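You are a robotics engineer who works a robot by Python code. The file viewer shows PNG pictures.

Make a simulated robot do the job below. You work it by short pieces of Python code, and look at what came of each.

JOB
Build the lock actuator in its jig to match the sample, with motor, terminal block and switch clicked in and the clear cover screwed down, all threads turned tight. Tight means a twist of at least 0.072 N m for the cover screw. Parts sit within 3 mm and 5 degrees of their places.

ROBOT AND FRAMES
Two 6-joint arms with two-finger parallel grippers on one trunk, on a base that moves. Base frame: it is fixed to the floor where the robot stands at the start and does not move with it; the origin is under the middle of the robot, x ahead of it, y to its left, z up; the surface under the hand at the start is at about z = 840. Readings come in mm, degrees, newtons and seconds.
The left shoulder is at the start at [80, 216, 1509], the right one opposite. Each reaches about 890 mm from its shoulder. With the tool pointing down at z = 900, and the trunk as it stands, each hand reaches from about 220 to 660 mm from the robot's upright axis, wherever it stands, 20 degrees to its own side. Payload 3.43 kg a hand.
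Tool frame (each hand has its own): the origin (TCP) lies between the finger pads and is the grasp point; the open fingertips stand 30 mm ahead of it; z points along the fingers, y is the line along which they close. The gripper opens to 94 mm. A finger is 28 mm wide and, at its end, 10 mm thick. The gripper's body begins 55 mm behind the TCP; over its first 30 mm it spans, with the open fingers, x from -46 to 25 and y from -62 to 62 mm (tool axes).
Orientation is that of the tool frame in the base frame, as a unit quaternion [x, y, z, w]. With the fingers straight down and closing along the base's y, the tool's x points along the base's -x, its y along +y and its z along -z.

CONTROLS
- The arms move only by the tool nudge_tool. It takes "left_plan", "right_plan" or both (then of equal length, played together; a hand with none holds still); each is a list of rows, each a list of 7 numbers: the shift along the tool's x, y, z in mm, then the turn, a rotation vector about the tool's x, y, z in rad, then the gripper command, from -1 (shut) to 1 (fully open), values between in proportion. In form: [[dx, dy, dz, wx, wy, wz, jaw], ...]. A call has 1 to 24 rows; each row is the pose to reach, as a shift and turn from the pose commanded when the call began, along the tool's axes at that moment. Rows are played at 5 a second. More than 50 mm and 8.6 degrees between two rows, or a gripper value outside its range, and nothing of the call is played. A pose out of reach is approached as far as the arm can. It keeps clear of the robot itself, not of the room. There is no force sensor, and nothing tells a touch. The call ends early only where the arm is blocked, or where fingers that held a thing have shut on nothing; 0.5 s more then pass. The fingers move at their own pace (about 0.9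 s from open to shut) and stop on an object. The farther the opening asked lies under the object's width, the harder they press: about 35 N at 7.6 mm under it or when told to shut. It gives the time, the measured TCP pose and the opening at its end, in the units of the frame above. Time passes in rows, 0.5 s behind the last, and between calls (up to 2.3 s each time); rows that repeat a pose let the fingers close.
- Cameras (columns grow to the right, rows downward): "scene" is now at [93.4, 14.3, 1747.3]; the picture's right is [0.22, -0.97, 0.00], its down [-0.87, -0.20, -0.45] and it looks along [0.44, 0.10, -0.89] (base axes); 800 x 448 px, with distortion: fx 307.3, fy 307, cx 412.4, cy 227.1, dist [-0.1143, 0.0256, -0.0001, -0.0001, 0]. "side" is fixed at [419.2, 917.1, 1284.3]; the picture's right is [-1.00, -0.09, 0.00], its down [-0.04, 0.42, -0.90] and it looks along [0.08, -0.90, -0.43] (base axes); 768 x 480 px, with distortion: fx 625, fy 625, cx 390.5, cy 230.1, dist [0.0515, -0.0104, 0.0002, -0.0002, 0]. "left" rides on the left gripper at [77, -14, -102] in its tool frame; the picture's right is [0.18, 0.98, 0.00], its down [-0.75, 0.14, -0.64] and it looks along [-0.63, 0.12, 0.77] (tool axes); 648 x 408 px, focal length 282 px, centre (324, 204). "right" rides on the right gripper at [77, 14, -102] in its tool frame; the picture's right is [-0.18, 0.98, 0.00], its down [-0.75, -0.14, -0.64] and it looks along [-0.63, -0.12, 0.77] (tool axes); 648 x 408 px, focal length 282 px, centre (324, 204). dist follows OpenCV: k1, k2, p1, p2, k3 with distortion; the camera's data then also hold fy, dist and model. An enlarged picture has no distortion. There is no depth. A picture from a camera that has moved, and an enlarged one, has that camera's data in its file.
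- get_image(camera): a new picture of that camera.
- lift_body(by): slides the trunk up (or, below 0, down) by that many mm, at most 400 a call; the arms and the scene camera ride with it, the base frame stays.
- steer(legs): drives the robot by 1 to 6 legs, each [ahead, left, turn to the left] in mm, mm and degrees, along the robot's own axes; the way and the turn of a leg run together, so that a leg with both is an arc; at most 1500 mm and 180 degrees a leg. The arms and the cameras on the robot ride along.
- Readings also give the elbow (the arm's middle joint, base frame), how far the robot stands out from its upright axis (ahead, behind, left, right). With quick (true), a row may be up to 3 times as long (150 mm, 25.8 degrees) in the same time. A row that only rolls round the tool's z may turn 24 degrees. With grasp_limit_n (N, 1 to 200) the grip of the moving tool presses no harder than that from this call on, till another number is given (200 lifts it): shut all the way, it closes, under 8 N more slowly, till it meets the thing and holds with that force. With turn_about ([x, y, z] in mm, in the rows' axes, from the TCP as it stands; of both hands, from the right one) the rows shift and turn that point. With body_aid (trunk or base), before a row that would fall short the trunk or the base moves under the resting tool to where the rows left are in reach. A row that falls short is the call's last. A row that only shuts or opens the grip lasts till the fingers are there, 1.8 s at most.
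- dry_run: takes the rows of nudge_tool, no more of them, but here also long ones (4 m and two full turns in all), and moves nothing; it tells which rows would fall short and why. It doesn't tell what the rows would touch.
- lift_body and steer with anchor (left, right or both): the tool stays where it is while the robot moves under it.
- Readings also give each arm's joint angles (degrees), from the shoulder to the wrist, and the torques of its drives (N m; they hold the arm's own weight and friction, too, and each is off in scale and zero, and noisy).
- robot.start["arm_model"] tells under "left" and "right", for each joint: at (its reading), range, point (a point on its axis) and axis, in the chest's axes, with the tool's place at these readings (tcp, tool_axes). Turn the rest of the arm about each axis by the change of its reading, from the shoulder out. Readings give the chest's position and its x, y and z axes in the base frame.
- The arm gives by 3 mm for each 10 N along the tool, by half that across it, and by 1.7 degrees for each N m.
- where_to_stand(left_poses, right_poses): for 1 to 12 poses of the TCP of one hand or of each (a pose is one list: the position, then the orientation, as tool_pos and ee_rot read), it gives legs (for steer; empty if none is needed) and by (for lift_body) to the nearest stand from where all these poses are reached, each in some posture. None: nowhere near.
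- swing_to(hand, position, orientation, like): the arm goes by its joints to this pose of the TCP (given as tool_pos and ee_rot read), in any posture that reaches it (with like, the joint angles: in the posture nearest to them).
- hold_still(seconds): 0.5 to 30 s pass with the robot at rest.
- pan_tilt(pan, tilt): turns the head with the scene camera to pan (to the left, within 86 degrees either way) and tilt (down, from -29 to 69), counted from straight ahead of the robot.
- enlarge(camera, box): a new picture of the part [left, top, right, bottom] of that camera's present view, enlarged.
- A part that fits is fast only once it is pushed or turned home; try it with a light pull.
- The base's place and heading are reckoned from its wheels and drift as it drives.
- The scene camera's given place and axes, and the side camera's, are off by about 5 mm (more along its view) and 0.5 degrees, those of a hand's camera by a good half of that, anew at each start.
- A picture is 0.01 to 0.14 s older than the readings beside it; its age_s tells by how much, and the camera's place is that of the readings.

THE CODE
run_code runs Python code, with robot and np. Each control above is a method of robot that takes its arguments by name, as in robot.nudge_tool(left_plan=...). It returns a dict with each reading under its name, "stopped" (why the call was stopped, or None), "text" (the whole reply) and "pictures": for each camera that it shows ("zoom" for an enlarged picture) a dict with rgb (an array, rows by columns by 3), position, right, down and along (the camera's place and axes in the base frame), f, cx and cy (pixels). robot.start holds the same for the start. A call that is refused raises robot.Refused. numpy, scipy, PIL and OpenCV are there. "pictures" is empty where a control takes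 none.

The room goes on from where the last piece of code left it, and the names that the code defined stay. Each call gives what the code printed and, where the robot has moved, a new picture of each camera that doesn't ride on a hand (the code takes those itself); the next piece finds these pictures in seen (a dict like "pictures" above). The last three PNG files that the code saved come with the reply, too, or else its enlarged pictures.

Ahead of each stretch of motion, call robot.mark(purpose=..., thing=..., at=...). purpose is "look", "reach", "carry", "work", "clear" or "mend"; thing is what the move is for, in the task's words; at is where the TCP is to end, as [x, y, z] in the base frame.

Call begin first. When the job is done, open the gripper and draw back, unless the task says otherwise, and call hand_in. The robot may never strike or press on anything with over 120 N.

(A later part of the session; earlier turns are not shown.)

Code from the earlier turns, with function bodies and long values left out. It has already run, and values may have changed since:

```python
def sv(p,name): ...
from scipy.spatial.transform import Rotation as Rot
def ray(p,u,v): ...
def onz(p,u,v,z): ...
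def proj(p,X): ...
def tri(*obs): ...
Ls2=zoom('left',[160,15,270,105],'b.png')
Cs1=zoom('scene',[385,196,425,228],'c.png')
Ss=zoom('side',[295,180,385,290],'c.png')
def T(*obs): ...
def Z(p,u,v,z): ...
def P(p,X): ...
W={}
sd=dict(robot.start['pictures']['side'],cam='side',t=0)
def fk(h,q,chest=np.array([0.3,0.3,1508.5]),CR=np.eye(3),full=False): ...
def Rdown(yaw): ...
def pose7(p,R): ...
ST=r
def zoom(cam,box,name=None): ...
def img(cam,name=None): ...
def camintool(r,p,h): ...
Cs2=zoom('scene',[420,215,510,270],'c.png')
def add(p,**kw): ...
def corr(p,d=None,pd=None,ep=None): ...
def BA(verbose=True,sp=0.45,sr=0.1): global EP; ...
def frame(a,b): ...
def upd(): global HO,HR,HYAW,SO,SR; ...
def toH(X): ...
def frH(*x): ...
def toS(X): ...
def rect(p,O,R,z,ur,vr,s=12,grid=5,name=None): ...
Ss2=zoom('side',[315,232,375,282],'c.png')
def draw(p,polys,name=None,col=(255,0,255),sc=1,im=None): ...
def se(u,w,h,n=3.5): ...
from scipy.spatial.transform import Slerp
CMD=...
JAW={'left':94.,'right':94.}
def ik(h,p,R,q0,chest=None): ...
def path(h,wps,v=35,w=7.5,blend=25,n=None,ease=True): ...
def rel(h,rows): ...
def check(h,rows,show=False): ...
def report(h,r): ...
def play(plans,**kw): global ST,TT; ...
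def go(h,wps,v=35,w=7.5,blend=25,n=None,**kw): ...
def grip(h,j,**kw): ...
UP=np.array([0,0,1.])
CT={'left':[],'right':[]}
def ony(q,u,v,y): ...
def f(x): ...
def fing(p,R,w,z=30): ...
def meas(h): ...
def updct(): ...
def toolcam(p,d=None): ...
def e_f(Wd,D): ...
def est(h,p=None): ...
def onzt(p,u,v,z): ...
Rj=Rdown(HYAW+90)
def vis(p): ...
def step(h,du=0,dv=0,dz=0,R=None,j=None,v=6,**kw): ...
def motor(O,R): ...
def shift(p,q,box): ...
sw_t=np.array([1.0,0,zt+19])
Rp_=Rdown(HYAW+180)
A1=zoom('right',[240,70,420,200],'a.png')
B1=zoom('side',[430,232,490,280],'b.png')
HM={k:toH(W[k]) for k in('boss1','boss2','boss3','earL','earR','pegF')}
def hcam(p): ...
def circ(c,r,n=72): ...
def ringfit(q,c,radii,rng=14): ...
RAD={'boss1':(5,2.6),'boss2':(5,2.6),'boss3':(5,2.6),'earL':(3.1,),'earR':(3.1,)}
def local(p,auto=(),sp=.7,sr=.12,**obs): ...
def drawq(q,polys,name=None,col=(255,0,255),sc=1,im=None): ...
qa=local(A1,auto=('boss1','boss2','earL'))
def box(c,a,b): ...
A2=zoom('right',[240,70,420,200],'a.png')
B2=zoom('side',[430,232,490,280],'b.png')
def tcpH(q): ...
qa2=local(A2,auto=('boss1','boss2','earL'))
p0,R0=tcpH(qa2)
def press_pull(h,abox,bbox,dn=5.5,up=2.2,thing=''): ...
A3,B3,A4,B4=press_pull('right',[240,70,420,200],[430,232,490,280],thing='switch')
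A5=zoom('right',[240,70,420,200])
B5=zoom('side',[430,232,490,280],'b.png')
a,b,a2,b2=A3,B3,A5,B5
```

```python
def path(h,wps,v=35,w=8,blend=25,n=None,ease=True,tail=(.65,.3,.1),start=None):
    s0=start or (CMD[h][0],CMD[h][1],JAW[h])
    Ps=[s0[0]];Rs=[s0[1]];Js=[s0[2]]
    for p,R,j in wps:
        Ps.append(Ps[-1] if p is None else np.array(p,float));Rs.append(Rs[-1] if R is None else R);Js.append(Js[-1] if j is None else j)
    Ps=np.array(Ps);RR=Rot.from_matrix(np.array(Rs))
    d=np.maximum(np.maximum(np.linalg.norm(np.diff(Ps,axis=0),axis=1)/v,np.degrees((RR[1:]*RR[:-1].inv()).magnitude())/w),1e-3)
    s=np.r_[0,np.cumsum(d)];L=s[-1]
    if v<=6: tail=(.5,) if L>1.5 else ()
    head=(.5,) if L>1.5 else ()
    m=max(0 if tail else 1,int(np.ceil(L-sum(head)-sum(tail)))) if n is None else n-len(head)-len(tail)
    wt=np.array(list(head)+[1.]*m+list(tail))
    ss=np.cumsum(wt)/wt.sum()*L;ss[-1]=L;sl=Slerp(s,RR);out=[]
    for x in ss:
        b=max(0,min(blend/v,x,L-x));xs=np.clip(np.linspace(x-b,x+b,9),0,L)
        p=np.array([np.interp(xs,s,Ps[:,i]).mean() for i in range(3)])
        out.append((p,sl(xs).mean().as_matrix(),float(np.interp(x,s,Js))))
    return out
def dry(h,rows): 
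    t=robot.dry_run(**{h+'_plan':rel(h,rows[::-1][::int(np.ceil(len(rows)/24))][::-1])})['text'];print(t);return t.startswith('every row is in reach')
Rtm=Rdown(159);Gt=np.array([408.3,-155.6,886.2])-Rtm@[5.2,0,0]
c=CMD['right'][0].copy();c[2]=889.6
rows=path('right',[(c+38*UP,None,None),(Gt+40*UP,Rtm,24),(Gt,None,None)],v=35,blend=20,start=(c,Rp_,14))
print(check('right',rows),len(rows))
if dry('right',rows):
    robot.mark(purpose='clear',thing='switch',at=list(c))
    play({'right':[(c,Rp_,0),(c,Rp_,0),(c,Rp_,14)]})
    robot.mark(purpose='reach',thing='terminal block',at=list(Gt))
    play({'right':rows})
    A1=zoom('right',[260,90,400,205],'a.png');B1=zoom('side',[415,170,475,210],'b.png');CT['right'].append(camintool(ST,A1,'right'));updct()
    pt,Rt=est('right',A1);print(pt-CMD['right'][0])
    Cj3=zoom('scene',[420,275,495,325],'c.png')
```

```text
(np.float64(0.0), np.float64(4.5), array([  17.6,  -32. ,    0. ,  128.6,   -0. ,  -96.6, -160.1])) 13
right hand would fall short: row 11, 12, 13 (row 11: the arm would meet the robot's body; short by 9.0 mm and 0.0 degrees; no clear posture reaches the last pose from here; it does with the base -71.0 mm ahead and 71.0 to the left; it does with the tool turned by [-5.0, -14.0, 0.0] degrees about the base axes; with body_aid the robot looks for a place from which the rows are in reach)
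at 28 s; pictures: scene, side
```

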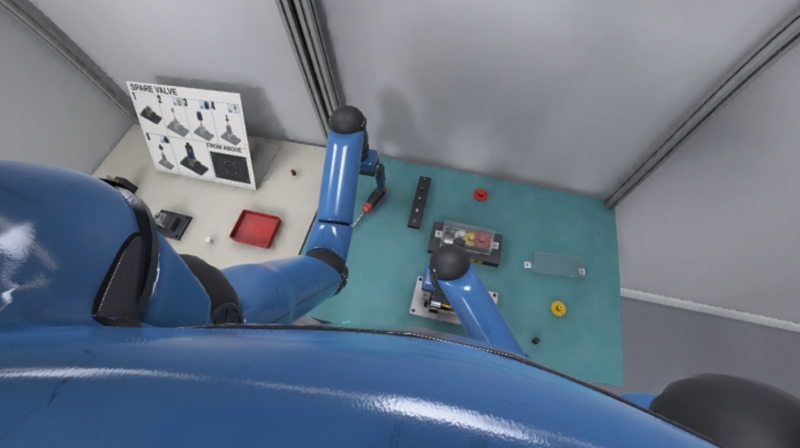

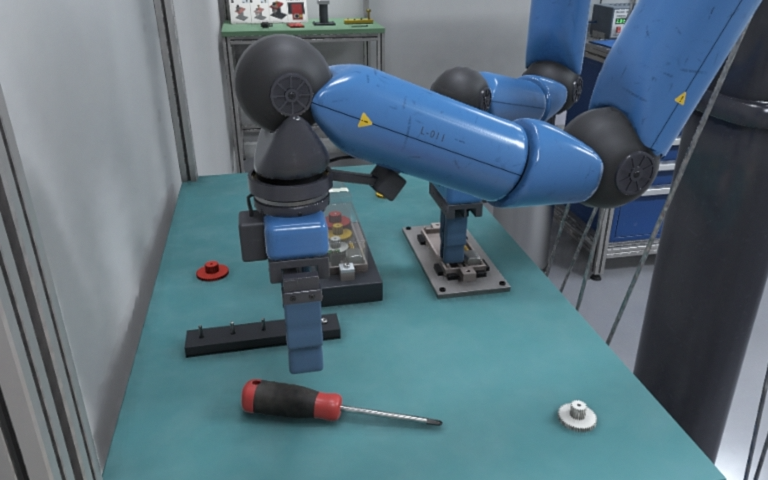

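```python
for yw in (69,-21):
    Rtm=Rdown(yw);Gt=np.array([408.3,-155.6,886.2])-Rtm@[5.2,0,0]
    rows=path('right',[(c+38*UP,None,None),((c+Gt)/2+45*UP,Rdown((196+yw)/2),20),(Gt+40*UP,Rtm,24),(Gt,None,None)],v=35,blend=20,start=(c,Rp_,14))
    print(yw,check('right',rows),len(rows));dry('right',rows)
```

```text
69 (np.float64(0.0), np.float64(4.2), array([ 16.6, -30.8,   0. , 128. ,  -0. , -97.2, -69.1])) 21
every row is in reach
-21 (np.float64(0.0), np.float64(4.2), array([ 18.8, -30.3,   0. , 127.7,  -0. , -97.4,  18.7])) 32
right hand would fall short: row 15, 16 (row 15: the arm would meet the robot's body; short by 11.0 mm and 3.0 degrees; no clear posture reaches the last pose from here; it does with the base -71.0 mm ahead and 71.0 to the left; it does with the tool turned by [-14.0, 5.0, 0.0] degrees about the base axes; with body_aid the robot looks for a place from which the rows are in reach)
at 28 s; pictures: scene, side
```

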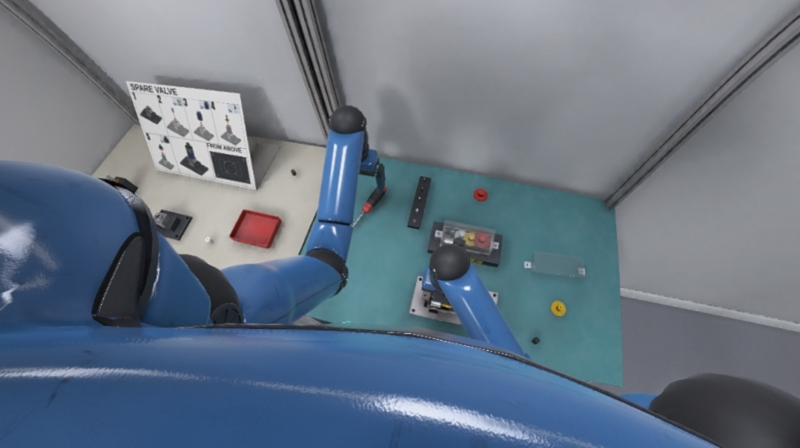

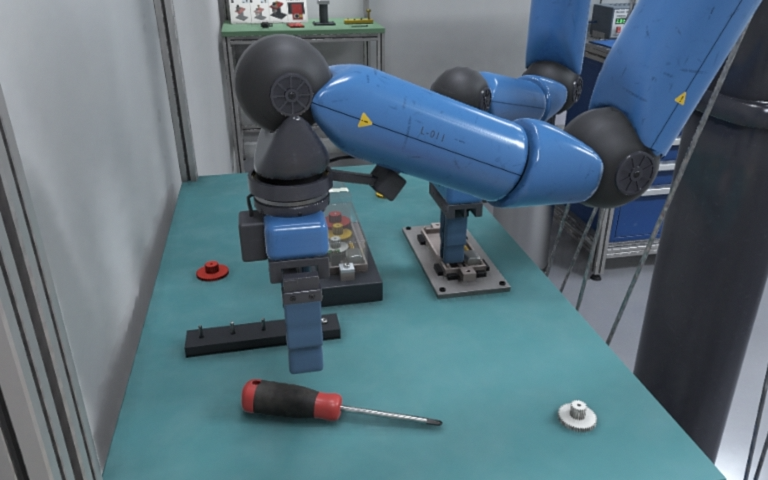

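```python
yw=69;Rtm=Rdown(yw);Gt=np.array([408.3,-155.6,886.4])-Rtm@[5.2,0,0]
rows=path('right',[(c+38*UP,None,None),((c+Gt)/2+[15,0,45],Rdown((196+yw)/2),20),(Gt+40*UP,Rtm,24),(Gt,None,None)],v=35,blend=20,start=(c,Rp_,14))
robot.mark(purpose='clear',thing='switch',at=list(c))
play({'right':[(c,Rp_,0),(c,Rp_,0),(c,Rp_,14)]})
robot.mark(purpose='reach',thing='terminal block',at=list(Gt))
play({'right':rows})
A1=zoom('right',[260,90,400,205],'a.png');B1=zoom('side',[415,170,475,210],'b.png');CT['right'].append(camintool(ST,A1,'right'));updct()
pt,Rt=est('right',A1);print(pt-CMD['right'][0])
Cj3=zoom('scene',[420,275,495,325],'c.png')
```

```text
right t 29.6 TT 19 cmd [397.27 112.   889.6 ] err [ 0.43  0.1  -0.1 ] rot [ 0.15 -0.21 -0.05] w 14.4 q [-43.2, -7.8, 0.0, 111.6, -0.1, -103.6, -136.7] tau [-1.2, 6.52, 1.3, 6.17, -0.14, 0.2, 0.2] trunk 90.0 
right t 34.1 TT 20 cmd [ 410.16 -150.75  886.4 ] err [ 0.04 -0.75 -1.6 ] rot [ 0.01 -0.41 -0.03] w 24.2 q [16.4, -31.1, 0.0, 127.9, 0.0, -96.5, -68.9] tau [-0.43, -0.22, 1.67, 6.46, 0.06, 0.14, 0.11] trunk 90.0 
[ 0.18 -0.39 -1.66]
at 34 s; pictures: scene, side, a.png, b.png, c.png
```

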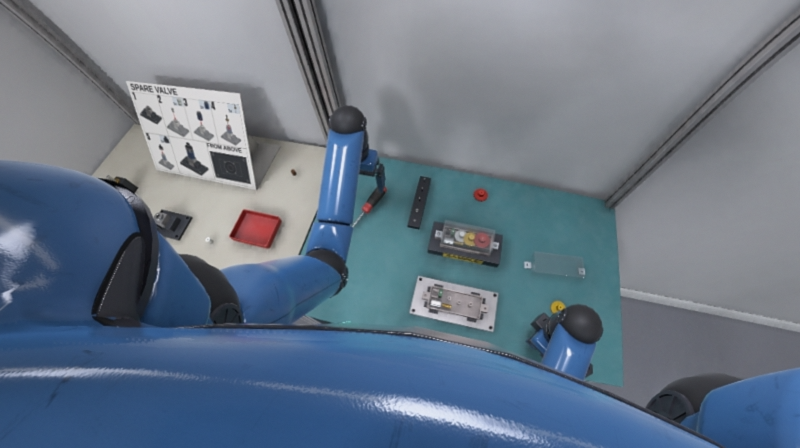

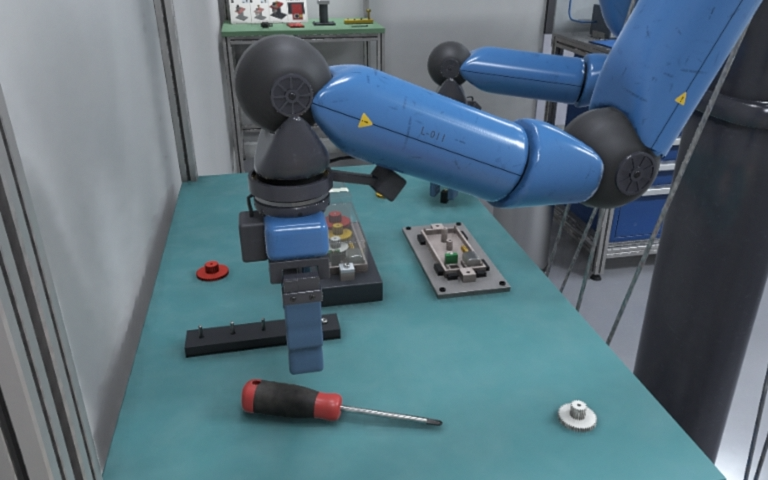

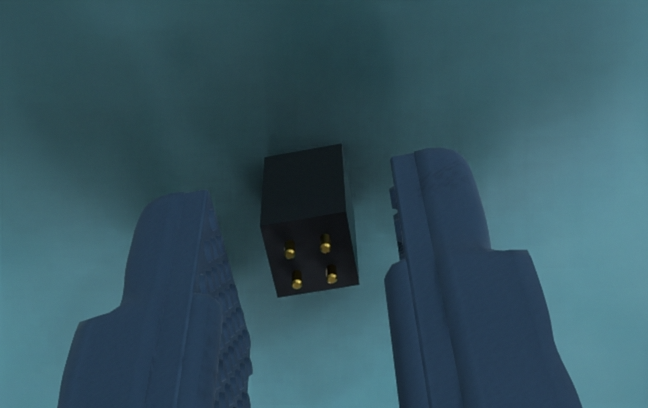

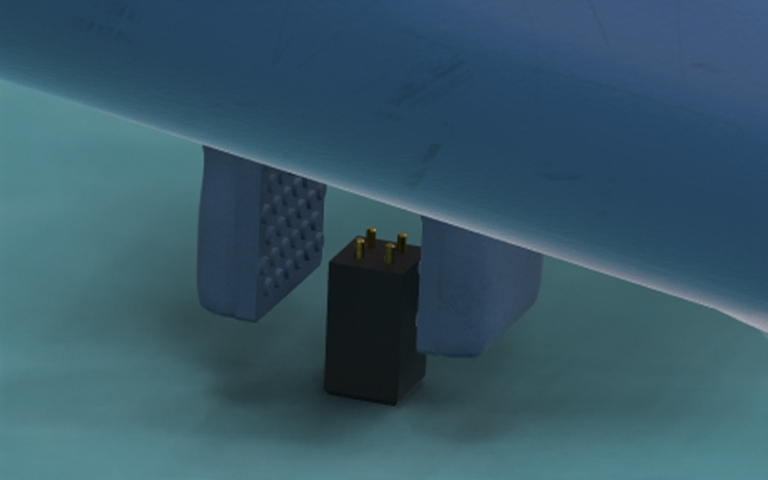

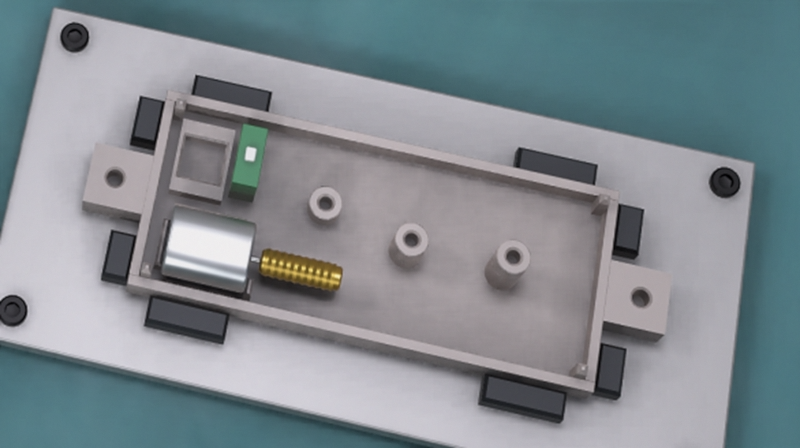

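```python
zt=pt[2]-862.3
print(zt,[onzt(A1,u,v,zt) for u,v in[(260,226),(346,212),(360,285),(277,298)]],[onzt(A1,u,v,zt+22) for u,v in[(264,158),(342,145)]])
q0=hcam(Cj3)
for k in RAD: print(k,onz(q0,*ringfit(q0,HM[k],RAD[k])[0],HM[k][2])-HM[k])
Rtb=Rot.from_euler('z',69,degrees=True).as_matrix()
draw(B1,fing(pt,Rt,26)+[np.array([408.3,-155.6,z])+box([0,0,0],12,12)@Rtb.T for z in(840.3,862.3)],'b.png')
B2=zoom('side',[430,232,490,280]);qb=local(B2,auto=('earL','boss1','boss2'))
drawq(qb,[box([-41.1,13.15,10],7.4,18),box([-54.5,12.05,-2.9],16,22),box([-54.5,12.05,-2.9],12,12),np.array([-64,25.3,6])],'a.png');
```

```text
22.43932708942657 [array([10.68, -6.25, 22.44]), array([10.6 ,  5.68, 22.44]), array([-1.39,  5.79, 22.44]), array([-1.34, -6.35, 22.44])] [array([10.01, -6.44, 44.44]), array([ 9.88,  5.75, 44.44])]
boss1 [0.07 0.63 0.  ]
boss2 [-0.01  0.78  0.  ]
boss3 [0.19 0.7  0.  ]
earL [0.04 1.   0.  ]
earR [0.14 0.8  0.  ]
 local side [-0.21  0.6   0.6   0.19 -0.07  0.2 ] res [ 3.36  0.71 -8.93 -2.33  5.4   1.55] {'earL': [463.7, 399.8], 'boss1': [297.4, 213.3], 'boss2': [281.3, 80.9]}
at 34 s; pictures: b.png, a.png
```

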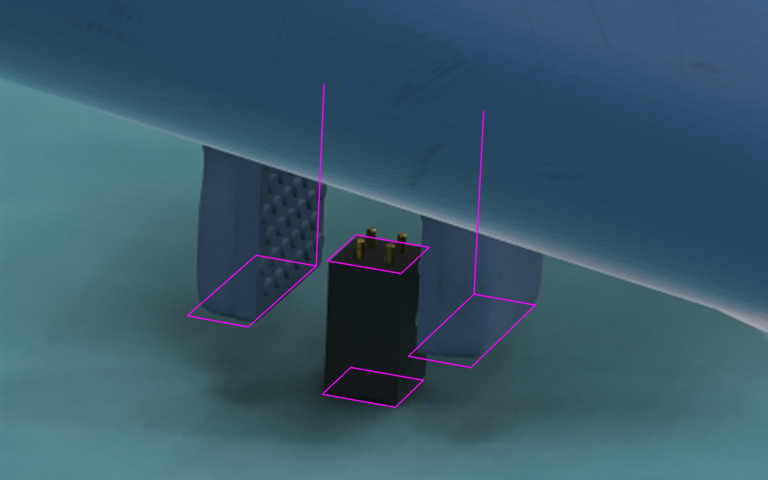

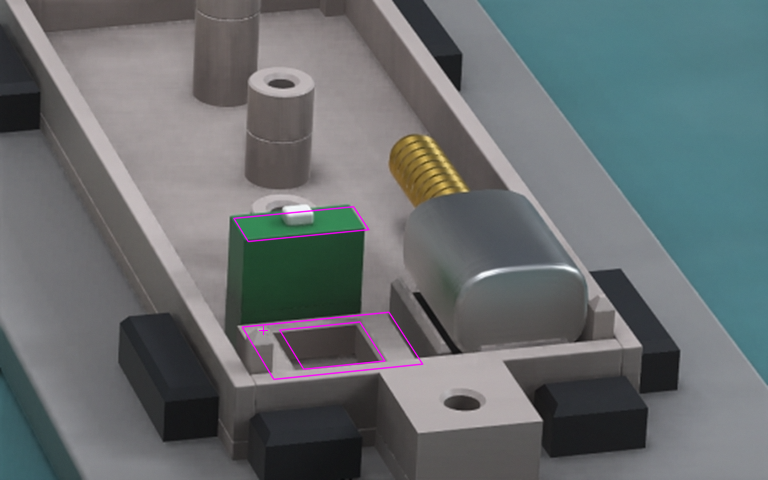

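```python
CMD['right'][0]=CMD['right'][0]+[0,0,-0.8]
c=CMD['right'][0]+Rtm@[-1.2,0,0]+1.2*UP
play({'right':[(c,Rtm,20),(c,Rtm,0)]})
A1=zoom('right',[260,90,400,205],'a.png');B1=zoom('side',[415,170,475,210],'b.png')
pt,Rt=est('right',A1);print(pt-CMD['right'][0],pt[2]-862.3)
```

```text
right t 35.0 TT 21 cmd [ 410.59 -149.63  886.8 ] err [-0.89 -0.17  0.9 ] rot [ 0.01 -0.41  0.06] w 10.9 q [15.9, -31.0, 0.0, 128.2, 0.0, -96.8, -68.4] tau [-0.42, 0.18, 0.86, 6.22, 0.09, 0.07, 0.2] trunk 90.0 
[-0.43  0.5  -0.46] 24.042636876459255
at 35 s; pictures: scene, side, a.png, b.png
```

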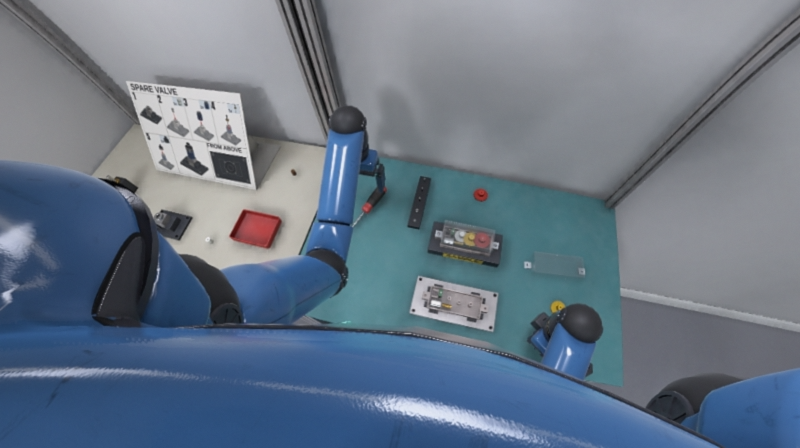

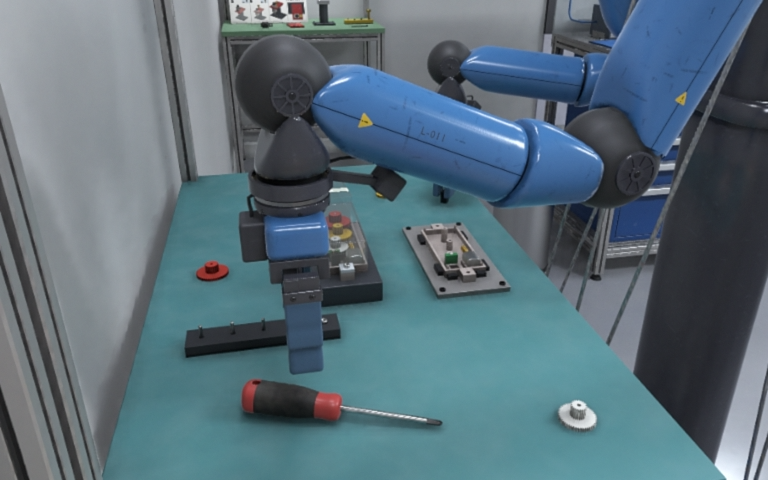

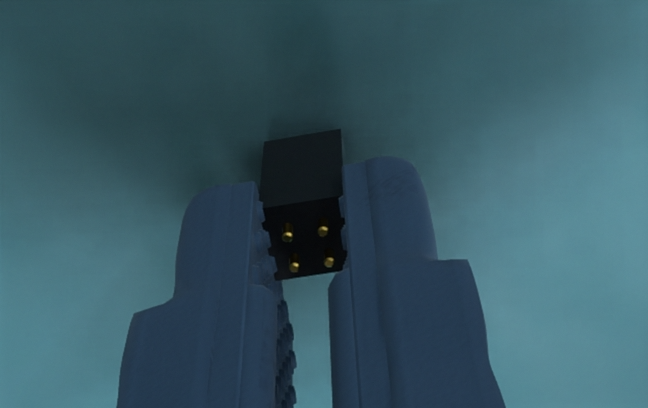

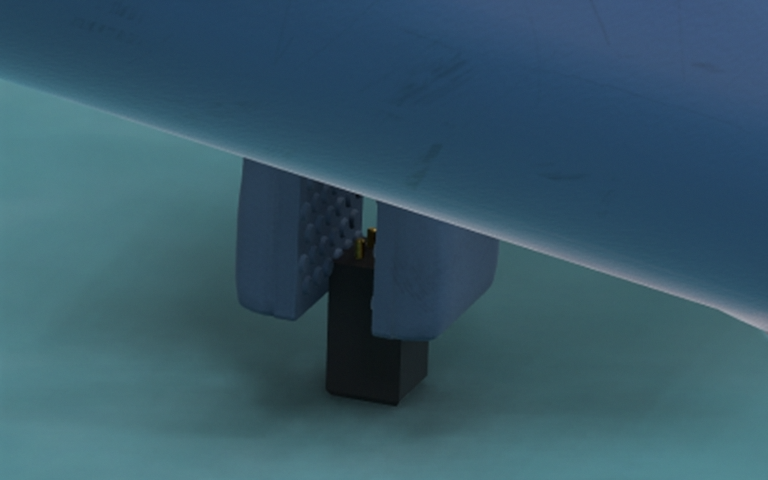

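```python
fr=[onzt(A1,u,v,46) for u,v in[(263.5,142),(341,129)]];print(fr)
tm_t=np.array([np.mean(fr,0)[0]-6,0,46])
HOFF=np.array([0.05,0.85,0])
Tt=frH(*(np.array([-54.5,12.05,-9])+HOFF))-Rj@tm_t
robot.mark(purpose='carry',thing='terminal block',at=list(Tt))
c=CMD['right'][0]
go('right',[(c+40*UP,None,None),((c+Tt)/2+[10,0,52],Rdown(88),None),(Tt+42*UP,Rj,None),(Tt+10*UP,None,None)],v=33,blend=15)
A1=zoom('right',[220,50,420,200],'a.png');B1=zoom('side',[430,232,490,280],'b.png');CT['right'].append(camintool(ST,A1,'right'));updct()
pt,Rt=est('right',A1);print(pt-CMD['right'][0],toH(pt+Rt@tm_t))
```

```text
[array([11.9 , -6.15, 46.  ]), array([11.76,  5.95, 46.  ])]
right t 38.1 TT 22 cmd [392.35 130.55 907.48] err [1.55 0.35 1.42] rot [ 0.05 -0.32  0.08] w 10.9 q [-45.8, -5.1, 0.0, 112.5, -0.2, -107.1, -44.2] tau [-0.28, 6.71, 1.21, 6.07, 0.1, 0.08, 0.18] trunk 90.0 
[1.68 0.62 1.11] [-54.55  14.93   2.11]
at 38 s; pictures: scene, side, a.png, b.png
```

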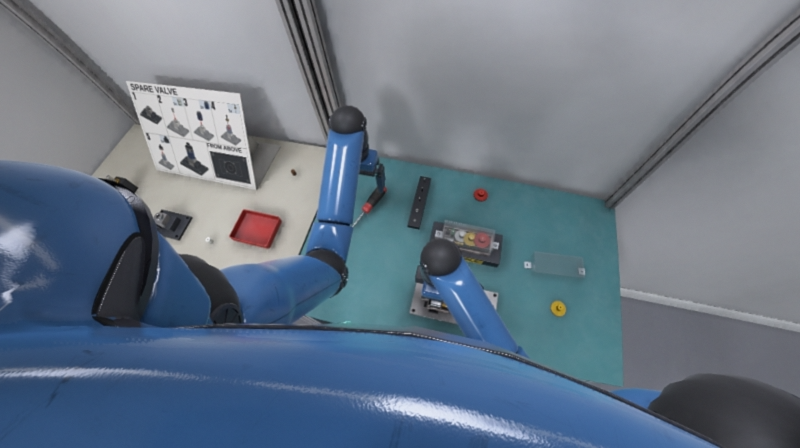

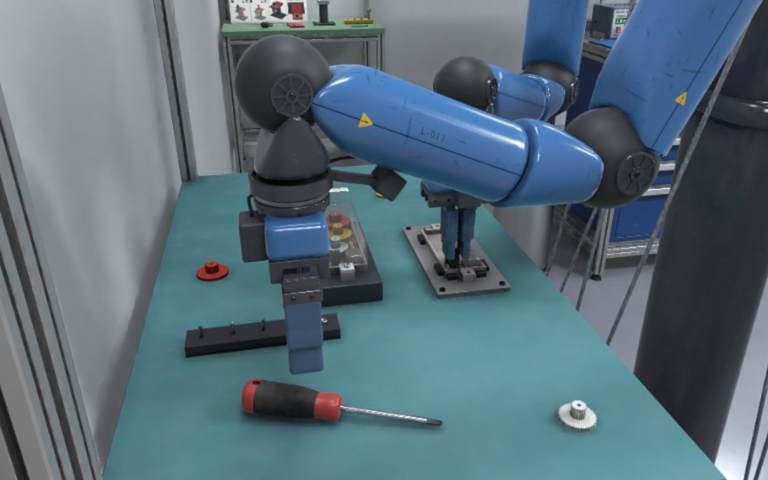

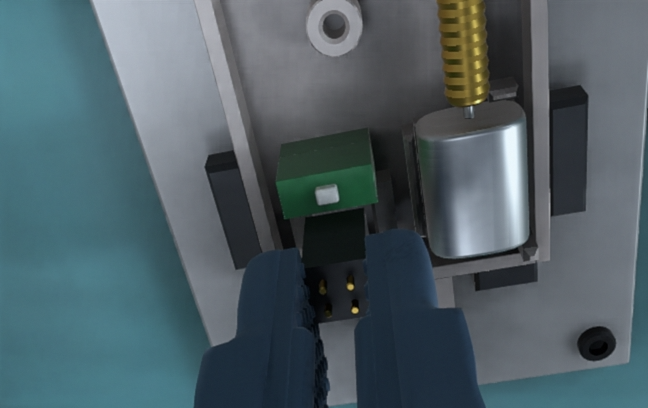

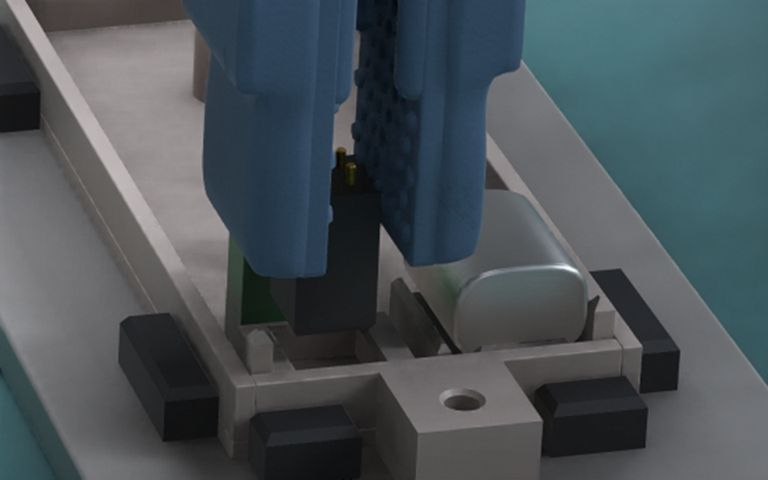

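```python
HM.update(btn=np.array([-41.1,13.1,12]),postN=np.array([-64,-25,6.]),postF=np.array([-64,25.3,6.]))
qa=local(A1,auto=('boss1',),btn=(327,196));qb=local(B1,auto=('earL',))
print(proj(qa,HM['postN']),proj(qb,HM['postF']),proj(qb,HM['postN']))
p0,R0=tcpH(qa);X=p0+R0@tm_t;print(X,Rot.from_matrix(R0@(HR.T@Rj).T).as_rotvec(degrees=True))
print(tri((qa,355,310),(qb,351,165)))
print([onz(qb,u,v,X[2]) for u,v in[(295,335),(376,329)]])
drawq(qb,[box(X,12,12),box([-54.5,12.05,-2.9],16,22),box([-54.5,12.05,-2.9],12,12)],'b.png',sc=1.5);drawq(qa,[box(X,12,12),box([-41.1,13.1,10],7.4,18),HM['postN']],'a.png',sc=1.5);
```

```text
local right [ 0.13 -1.64  0.76 -0.09 -0.01  0.09] res [ 0.8   0.81 -0.49 -0.75] {'boss1': [334.4, 27.1]}
 local side [ 0.   -0.25  0.16 -0.    0.   -0.  ] res [ 0.03 -0.02] {'earL': [462.9, 399.4]}
[533.23 256.43] [259.56 328.91] [599.95 295.05]
[-54.69  13.17   2.55] [ 0.18 -0.    0.02]
(array([-56.96,  10.87,  26.86]), [0.16, 0.16])
[array([-60.62,  18.94,   2.55]), array([-61.21,   7.17,   2.55])]
at 38 s; pictures: b.png, a.png
```

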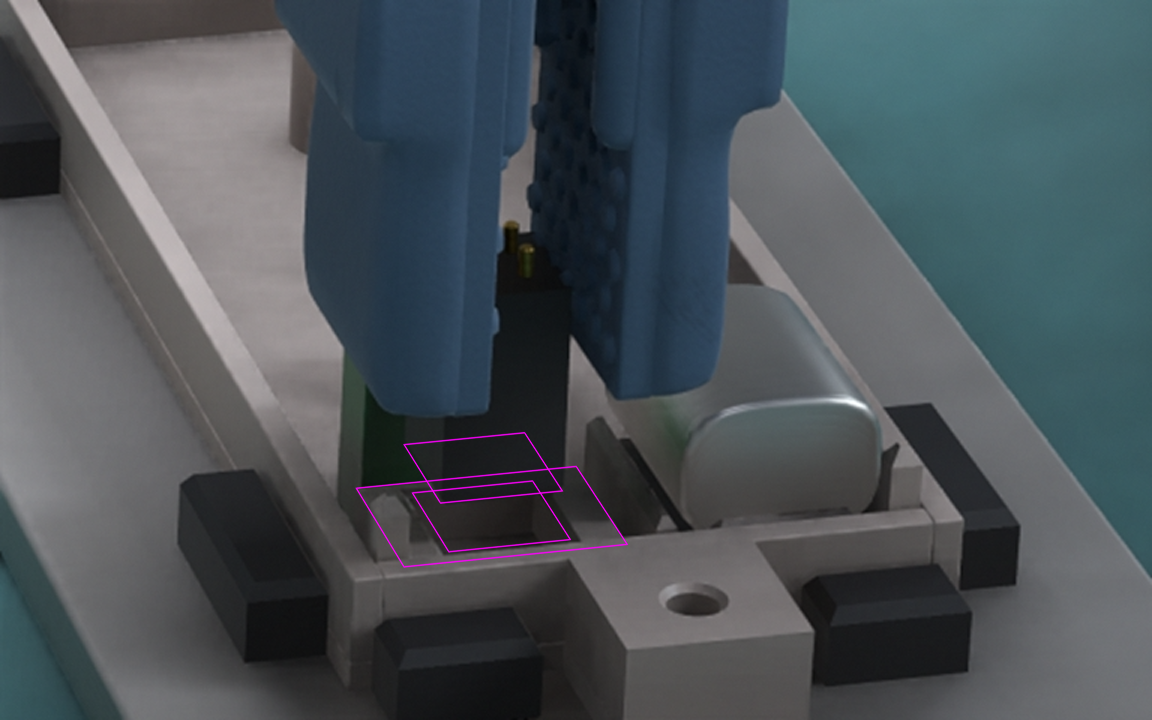

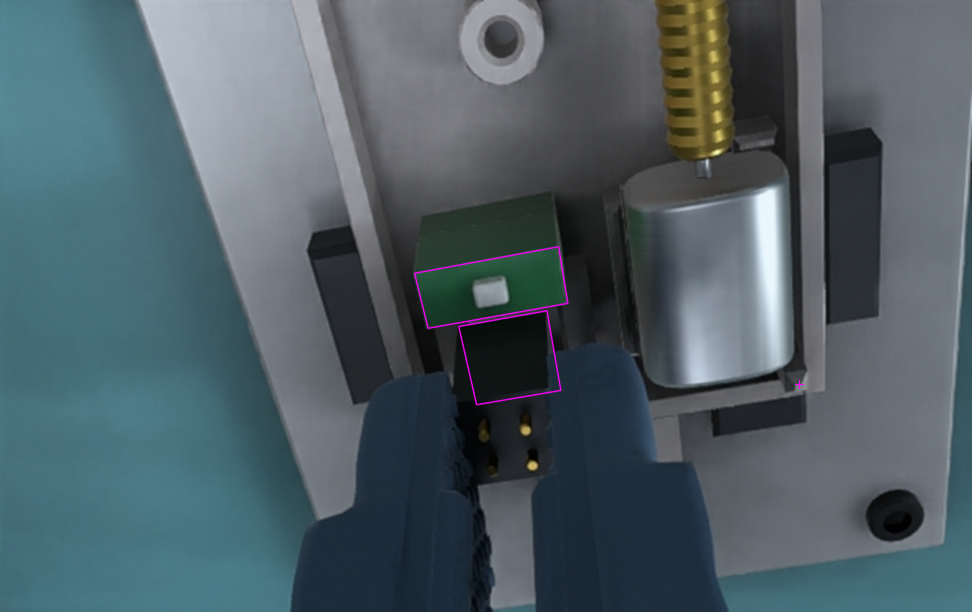

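```python
step('right',.1,-.55,-4.2,v=3)
A2=zoom('right',[220,50,420,200]);B2=zoom('side',[430,232,490,280])
s_=shift(A1,A2,(310,180,345,210));qa=local(A2,auto=('boss1',),btn=(327+s_[0],196+s_[1]));qb=local(B2,auto=('earL',))
p0,R0=tcpH(qa);X=p0+R0@tm_t;print(X,s_)
drawq(qb,[box(X,12,12),box([-54.5,12.05,-2.9],16,22)],'b.png',sc=1.5);
```

```text
right t 38.9 TT 23 cmd [391.85 130.3  903.28] err [-1.15  0.7   1.42] rot [ 0.05 -0.32  0.08] w 10.9 q [-45.9, -5.4, 0.0, 112.0, -0.2, -106.4, -44.1] tau [-0.46, 7.08, 0.84, 6.59, 0.1, 0.15, 0.21] trunk 90.0 
 local right [ 0.3   0.1   0.97  0.04 -0.01  0.05] res [ 0.67  0.92 -0.67 -0.8 ] {'boss1': [329.7, 36.1]}
 local side [ 0.   -0.25  0.16 -0.    0.   -0.  ] res [ 0.03 -0.02] {'earL': [462.9, 399.4]}
[-54.48  12.26  -1.95] [-4.84 12.32  0.98]
at 39 s; pictures: scene, side, b.png
```

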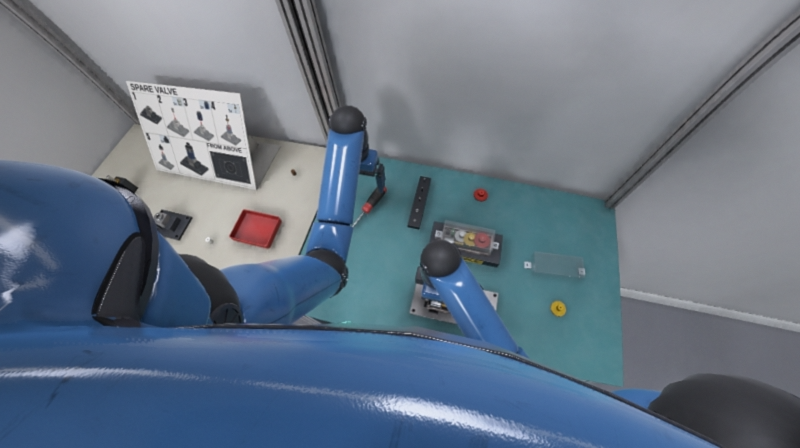

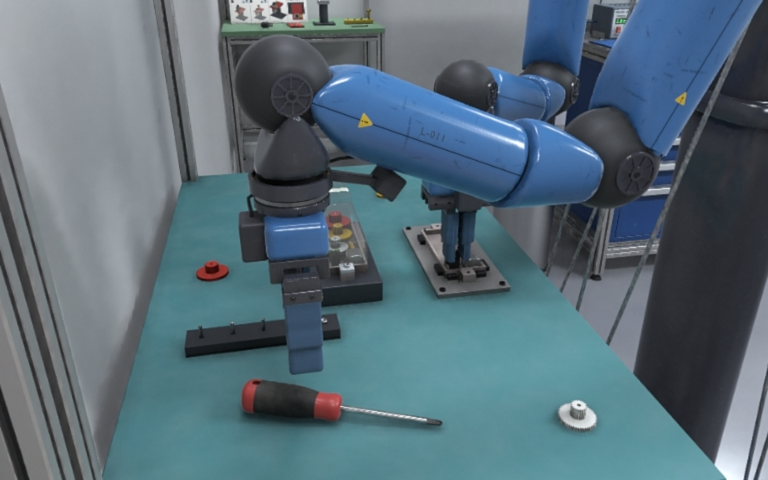

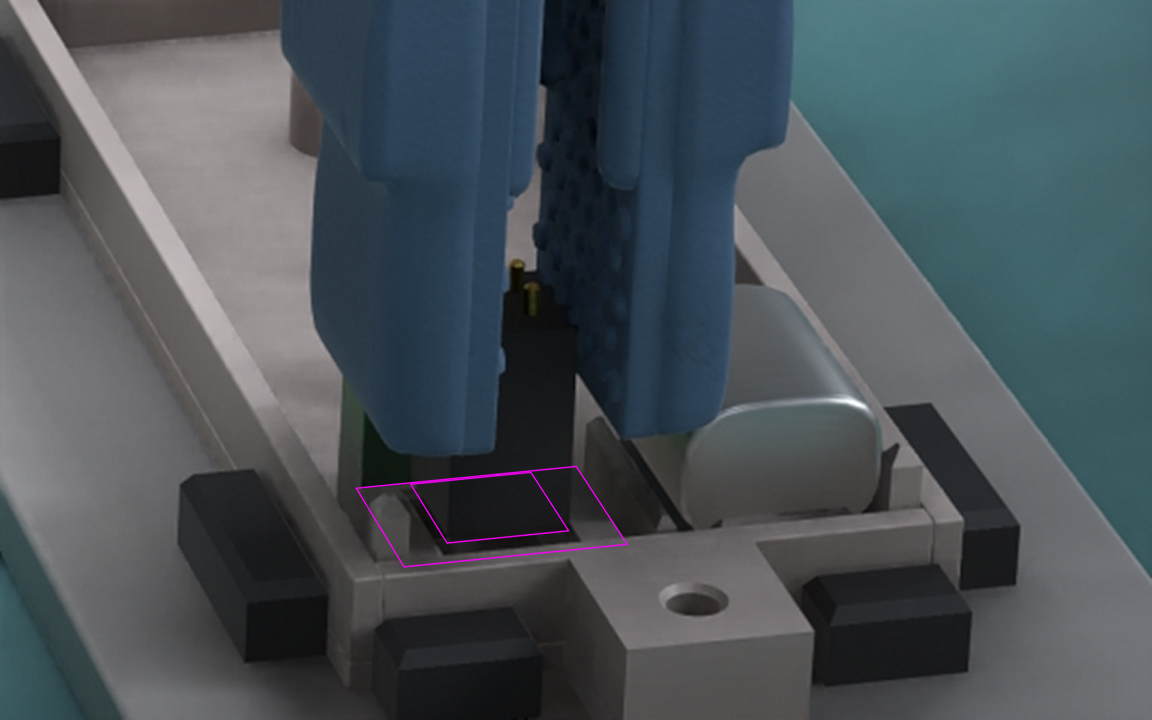

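```python
step('right',0,0,-7.2,v=3)
A2=zoom('right',[220,50,420,200]);B2=zoom('side',[430,232,490,280],'c.png')
def tpos(A2):
    s_=shift(A1,A2,(310,180,345,210));qa=local(A2,auto=('boss1',),btn=(327+s_[0],196+s_[1]));p0,R0=tcpH(qa);X=p0+R0@tm_t;print(X,'pins in hand',shift(A1,A2,(340,265,365,318)));return X
X=tpos(A2)
if X[2]<-7:
    A3,B3,A4,B4=press_pull('right',[220,50,420,200],[430,232,490,280],dn=5.5,up=3.4,thing='terminal block')
    tpos(A3)
    for (a,b),(a2,b2) in(((A2,B2),(A3,B3)),((A3,B3),(A4,B4))):
        print('hand: boss',shift(a,a2,(300,20,365,85)),'pins',shift(a,a2,(340,265,365,318)),'| side: ear',shift(b,b2,(430,380,510,425)),'finger',shift(b,b2,(470,110,540,170)))
```

```text
right t 39.9 TT 24 cmd [391.85 130.3  896.08] err [-0.85  0.4   1.72] rot [ 0.14 -0.39 -0.08] w 10.9 q [-46.1, -5.7, 0.0, 111.1, -0.3, -105.0, -43.8] tau [-0.93, 6.21, 0.7, 5.45, 0.4, -0.44, 0.26] trunk 90.0 
 local right [-0.28 -1.17  0.81 -0.06  0.03  0.07] res [ 0.58  0.67 -0.36 -0.55] {'boss1': [327.3, 43.6]}
[-54.77  12.09  -7.81] pins in hand [-0.01  0.    1.  ]
right t 40.5 TT 25 cmd [391.85 130.3  890.58] err [-0.95  0.6   7.02] rot [ 0.   -0.57  0.01] w 10.9 q [-46.2, -5.4, 0.0, 110.7, -0.5, -105.0, -43.7] tau [-2.36, 4.39, 0.77, 1.41, 0.83, 0.79, 0.28] trunk 90.0 
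  pressed [-61.23  11.7   37.3 ]
right t 41.5 TT 26 cmd [391.85 130.3  899.48] err [-0.55 -0.8  -0.08] rot [ 0.05 -0.32 -0.08] w 10.9 q [-46.2, -5.5, 0.0, 111.1, -0.4, -105.4, -43.7] tau [-1.37, 8.39, 0.89, 7.12, 0.53, 0.32, 0.15] trunk 90.0 
  pulled [-60.62  12.2   38.56]
 local right [ 0.65 -0.15  0.47  0.01 -0.04  0.04] res [ 0.57  0.53 -0.54 -0.54] {'boss1': [327.2, 43.7]}
[-54.75  12.03  -8.07] pins in hand [ 0.01 -0.04  1.  ]
hand: boss [-0.03  0.24  1.  ] pins [ 0.03 -0.04  1.  ] | side: ear [0.02 0.28 0.99] finger [1.11 1.87 1.  ]
hand: boss [0.33 0.23 0.99] pins [0.02 0.04 1.  ] | side: ear [ 0.28 -6.57  0.99] finger [-0.2  -8.43  0.99]
at 42 s; pictures: scene, side, c.png, a.png, b.png
```

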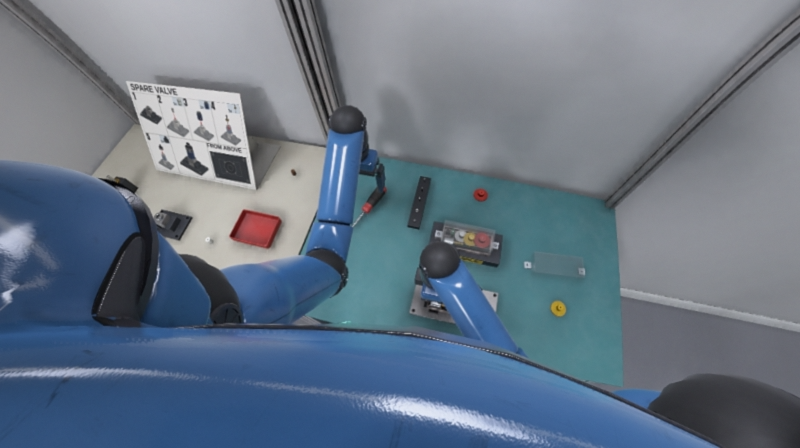

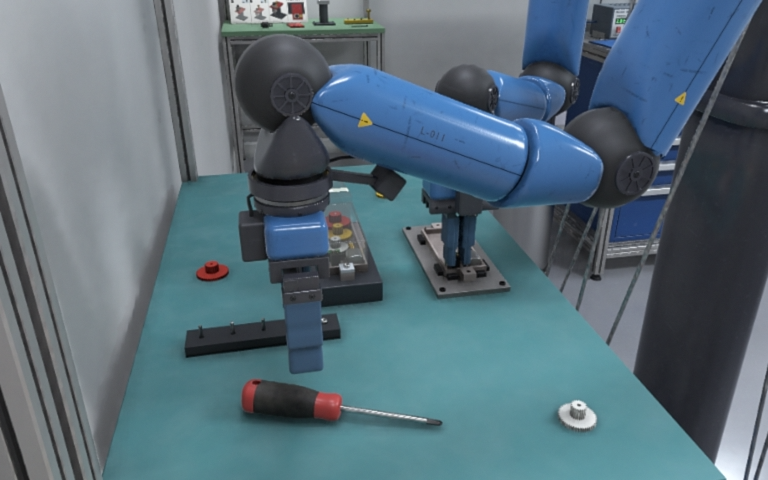

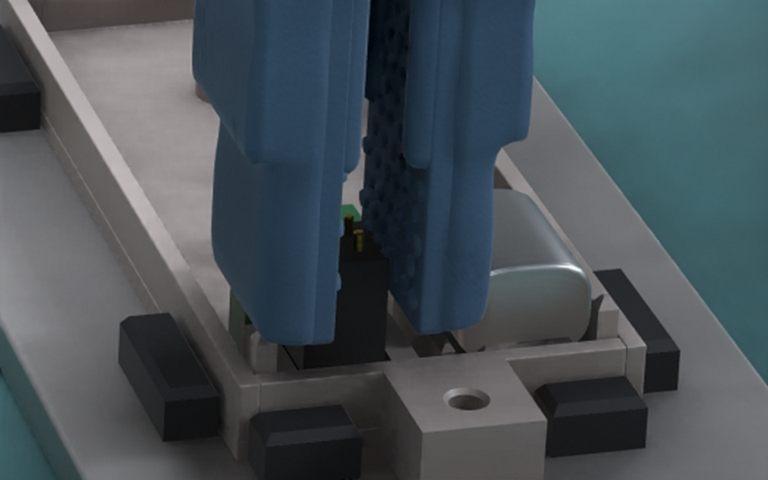

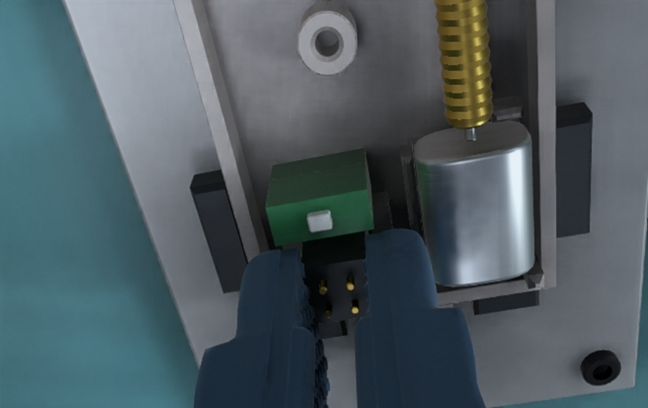

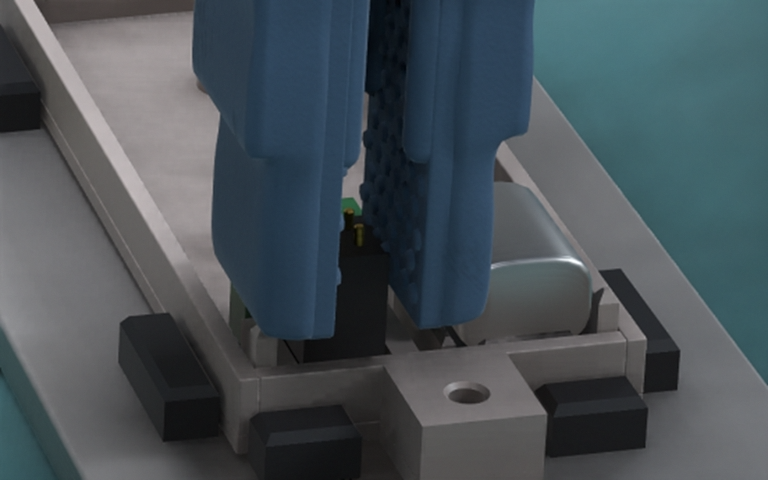

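```python
for n,(a,b) in dict(pre=(A2,B2),pull=(A4,B4)).items():
    print(n,'hand btn',shift(A3,a,(300,203,340,238)),'motor',shift(A3,a,(430,250,550,305)),'| side pin',shift(B3,b,(340,205,368,255)),'motor',shift(B3,b,(510,240,600,310)),'farwall',shift(B3,b,(20,12,100,60)),'jigblock',shift(B3,b,(540,400,660,460)))
qa=local(A4,auto=('boss1',),btn=(327+shift(A1,A4,(310,180,345,210))[0],196+shift(A1,A4,(310,180,345,210))[1]))
for k,o in dict(btn=[(Cs1,357,180),(Ls2,309,301),(Ss,354,305)],tpin=[(Cs1,299.5,179),(Ls2,368.5,295),(Cs2,262.5,121)],tpin2=[(Ls2,378.5,280),(Ss2,309,194)],btn2=[(Ls2,309,301),(Ss2,271,171)]).items():
    X,e=T(*o);print(k,toS(X),e)
qb=local(B4,auto=('earL',),sp=2);s_=shift(B1,B4,(340,158,362,190));print(tri((qa,355,310),(qb,359.5,227)))
```

```text
pre hand btn [ 0.42 -0.31  0.99] motor [-0.16 -0.9   1.  ] | side pin [-0.4  -1.24  0.97] motor [ 0.17 -0.22  0.99] farwall [ 0.08 -0.13  1.  ] jigblock [ 0.11 -0.04  1.  ]
pull hand btn [0.37 0.31 0.99] motor [-0.05  0.11  1.  ] | side pin [-0.14 -7.15  0.99] motor [ 0.65 -6.89  0.98] farwall [ 1.08 -8.11  0.99] jigblock [ 0.36 -0.24  0.95]
 local right [ 1.   -0.99  0.04 -0.04 -0.08  0.08] res [ 0.85  0.3  -0.68 -0.43] {'boss1': [327.7, 44.0]}
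btn [-40.96  12.95   3.8 ] [0.16, 0.22, 0.1]
tpin [-54.41  11.79   7.94] [0.15, 0.14, 0.22]
tpin2 [-57.17   9.42   7.88] [0.05, 0.05]
btn2 [-40.72  12.87   3.69] [0.02, 0.02]
 local side [-0.25  0.45 -0.71 -0.    0.    0.  ] res [-0.01  0.01] {'earL': [467.5, 392.6]}
(array([-57.21,   9.78,  16.01]), [0.1, 0.1])
at 42 s; pictures: none, as the robot has not moved
```

```python
c=CMD['right'][0].copy();c[2]=896.3;c+=HR@[0,.4,0]
robot.mark(purpose='clear',thing='terminal block',at=list(c))
play({'right':[(c,Rj,0),(c,Rj,0),(c,Rj,14.3)]})
CMD['right'][0]=CMD['right'][0]+[0,0,0.5];c=CMD['right'][0]
Gy=np.array([517.4,-183.1,858.7])
Rl=Rdown(HYAW);PX=9.5
CMD['left'][0]=CMD['left'][0]+[-0.4,0,0]
Gp=W['h_pin1']-Rl@[PX,0,20];print(W['h_pin1'])
rr=path('right',[(c+35*UP,None,None),(c+[25,-60,45],None,None),(Gy+65*UP,None,28)],v=38,blend=15,n=14)
rl=path('left',[(Gp+45*UP,Rl,16),(Gp+13*UP,None,None)],v=30,blend=20,n=14)
print(check('right',rr),check('left',rl))
robot.mark(purpose='reach',thing='first gear pin',at=list(Gp))
play({'left':rl,'right':rr})
LB=[270,85,410,175]
A1=zoom('left',LB,'a.png');CT['left'].append(camintool(ST,A1,'left'));updct()
u,v=P(sd,W['h_pin1']);B1=zoom('side',[u-45,v-35,u+45,v+25],'b.png')
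pt,Rt=est('left',A1);print(pt-CMD['left'][0])
Cj3=zoom('scene',[420,275,495,325],'c.png')
```

```text
right t 42.6 TT 27 cmd [392.23 130.41 896.3 ] err [-0.53  1.79  0.2 ] rot [-0.05 -0.25  0.08] w 13.9 q [-46.1, -5.4, 0.0, 110.6, -0.2, -105.1, -43.8] tau [-0.69, 6.33, 0.57, 5.66, 0.2, 0.12, 0.27] trunk 90.0 
[623.99 298.54 870.37]
(np.float64(0.0), np.float64(2.0), array([  23.3,  -11.6,    0. ,  121.3,   -0. , -109.8, -113.1])) (np.float64(0.0), np.float64(2.2), array([-12.2,  26.2,   0. ,  70.3,   0. , -96.4,  12.1]))
left t 45.9 TT 28 cmd [633.1  301.22 903.37] err [-0.   -1.72 -0.17] rot [0.21 0.15 0.18] w 17.5 q [-12.3, 26.2, 0.0, 70.2, -0.2, -96.4, 12.3] tau [-0.07, 22.51, -0.46, 6.84, 0.05, -0.06, 0.02] trunk 90.0 
right t 45.9 TT 28 cmd [ 517.4 -183.1  923.7] err [ 1.1  1.4 -0.9] rot [ 0.34 -0.11 -0.08] w 27.5 q [22.9, -11.4, 0.0, 121.2, 0.2, -109.7, -112.6] tau [-0.8, 4.74, 1.27, 6.57, -0.08, 0.2, 0.26] trunk 90.0 
[ 0.32 -1.12  0.06]
at 46 s; pictures: scene, side, a.png, b.png, c.png
```

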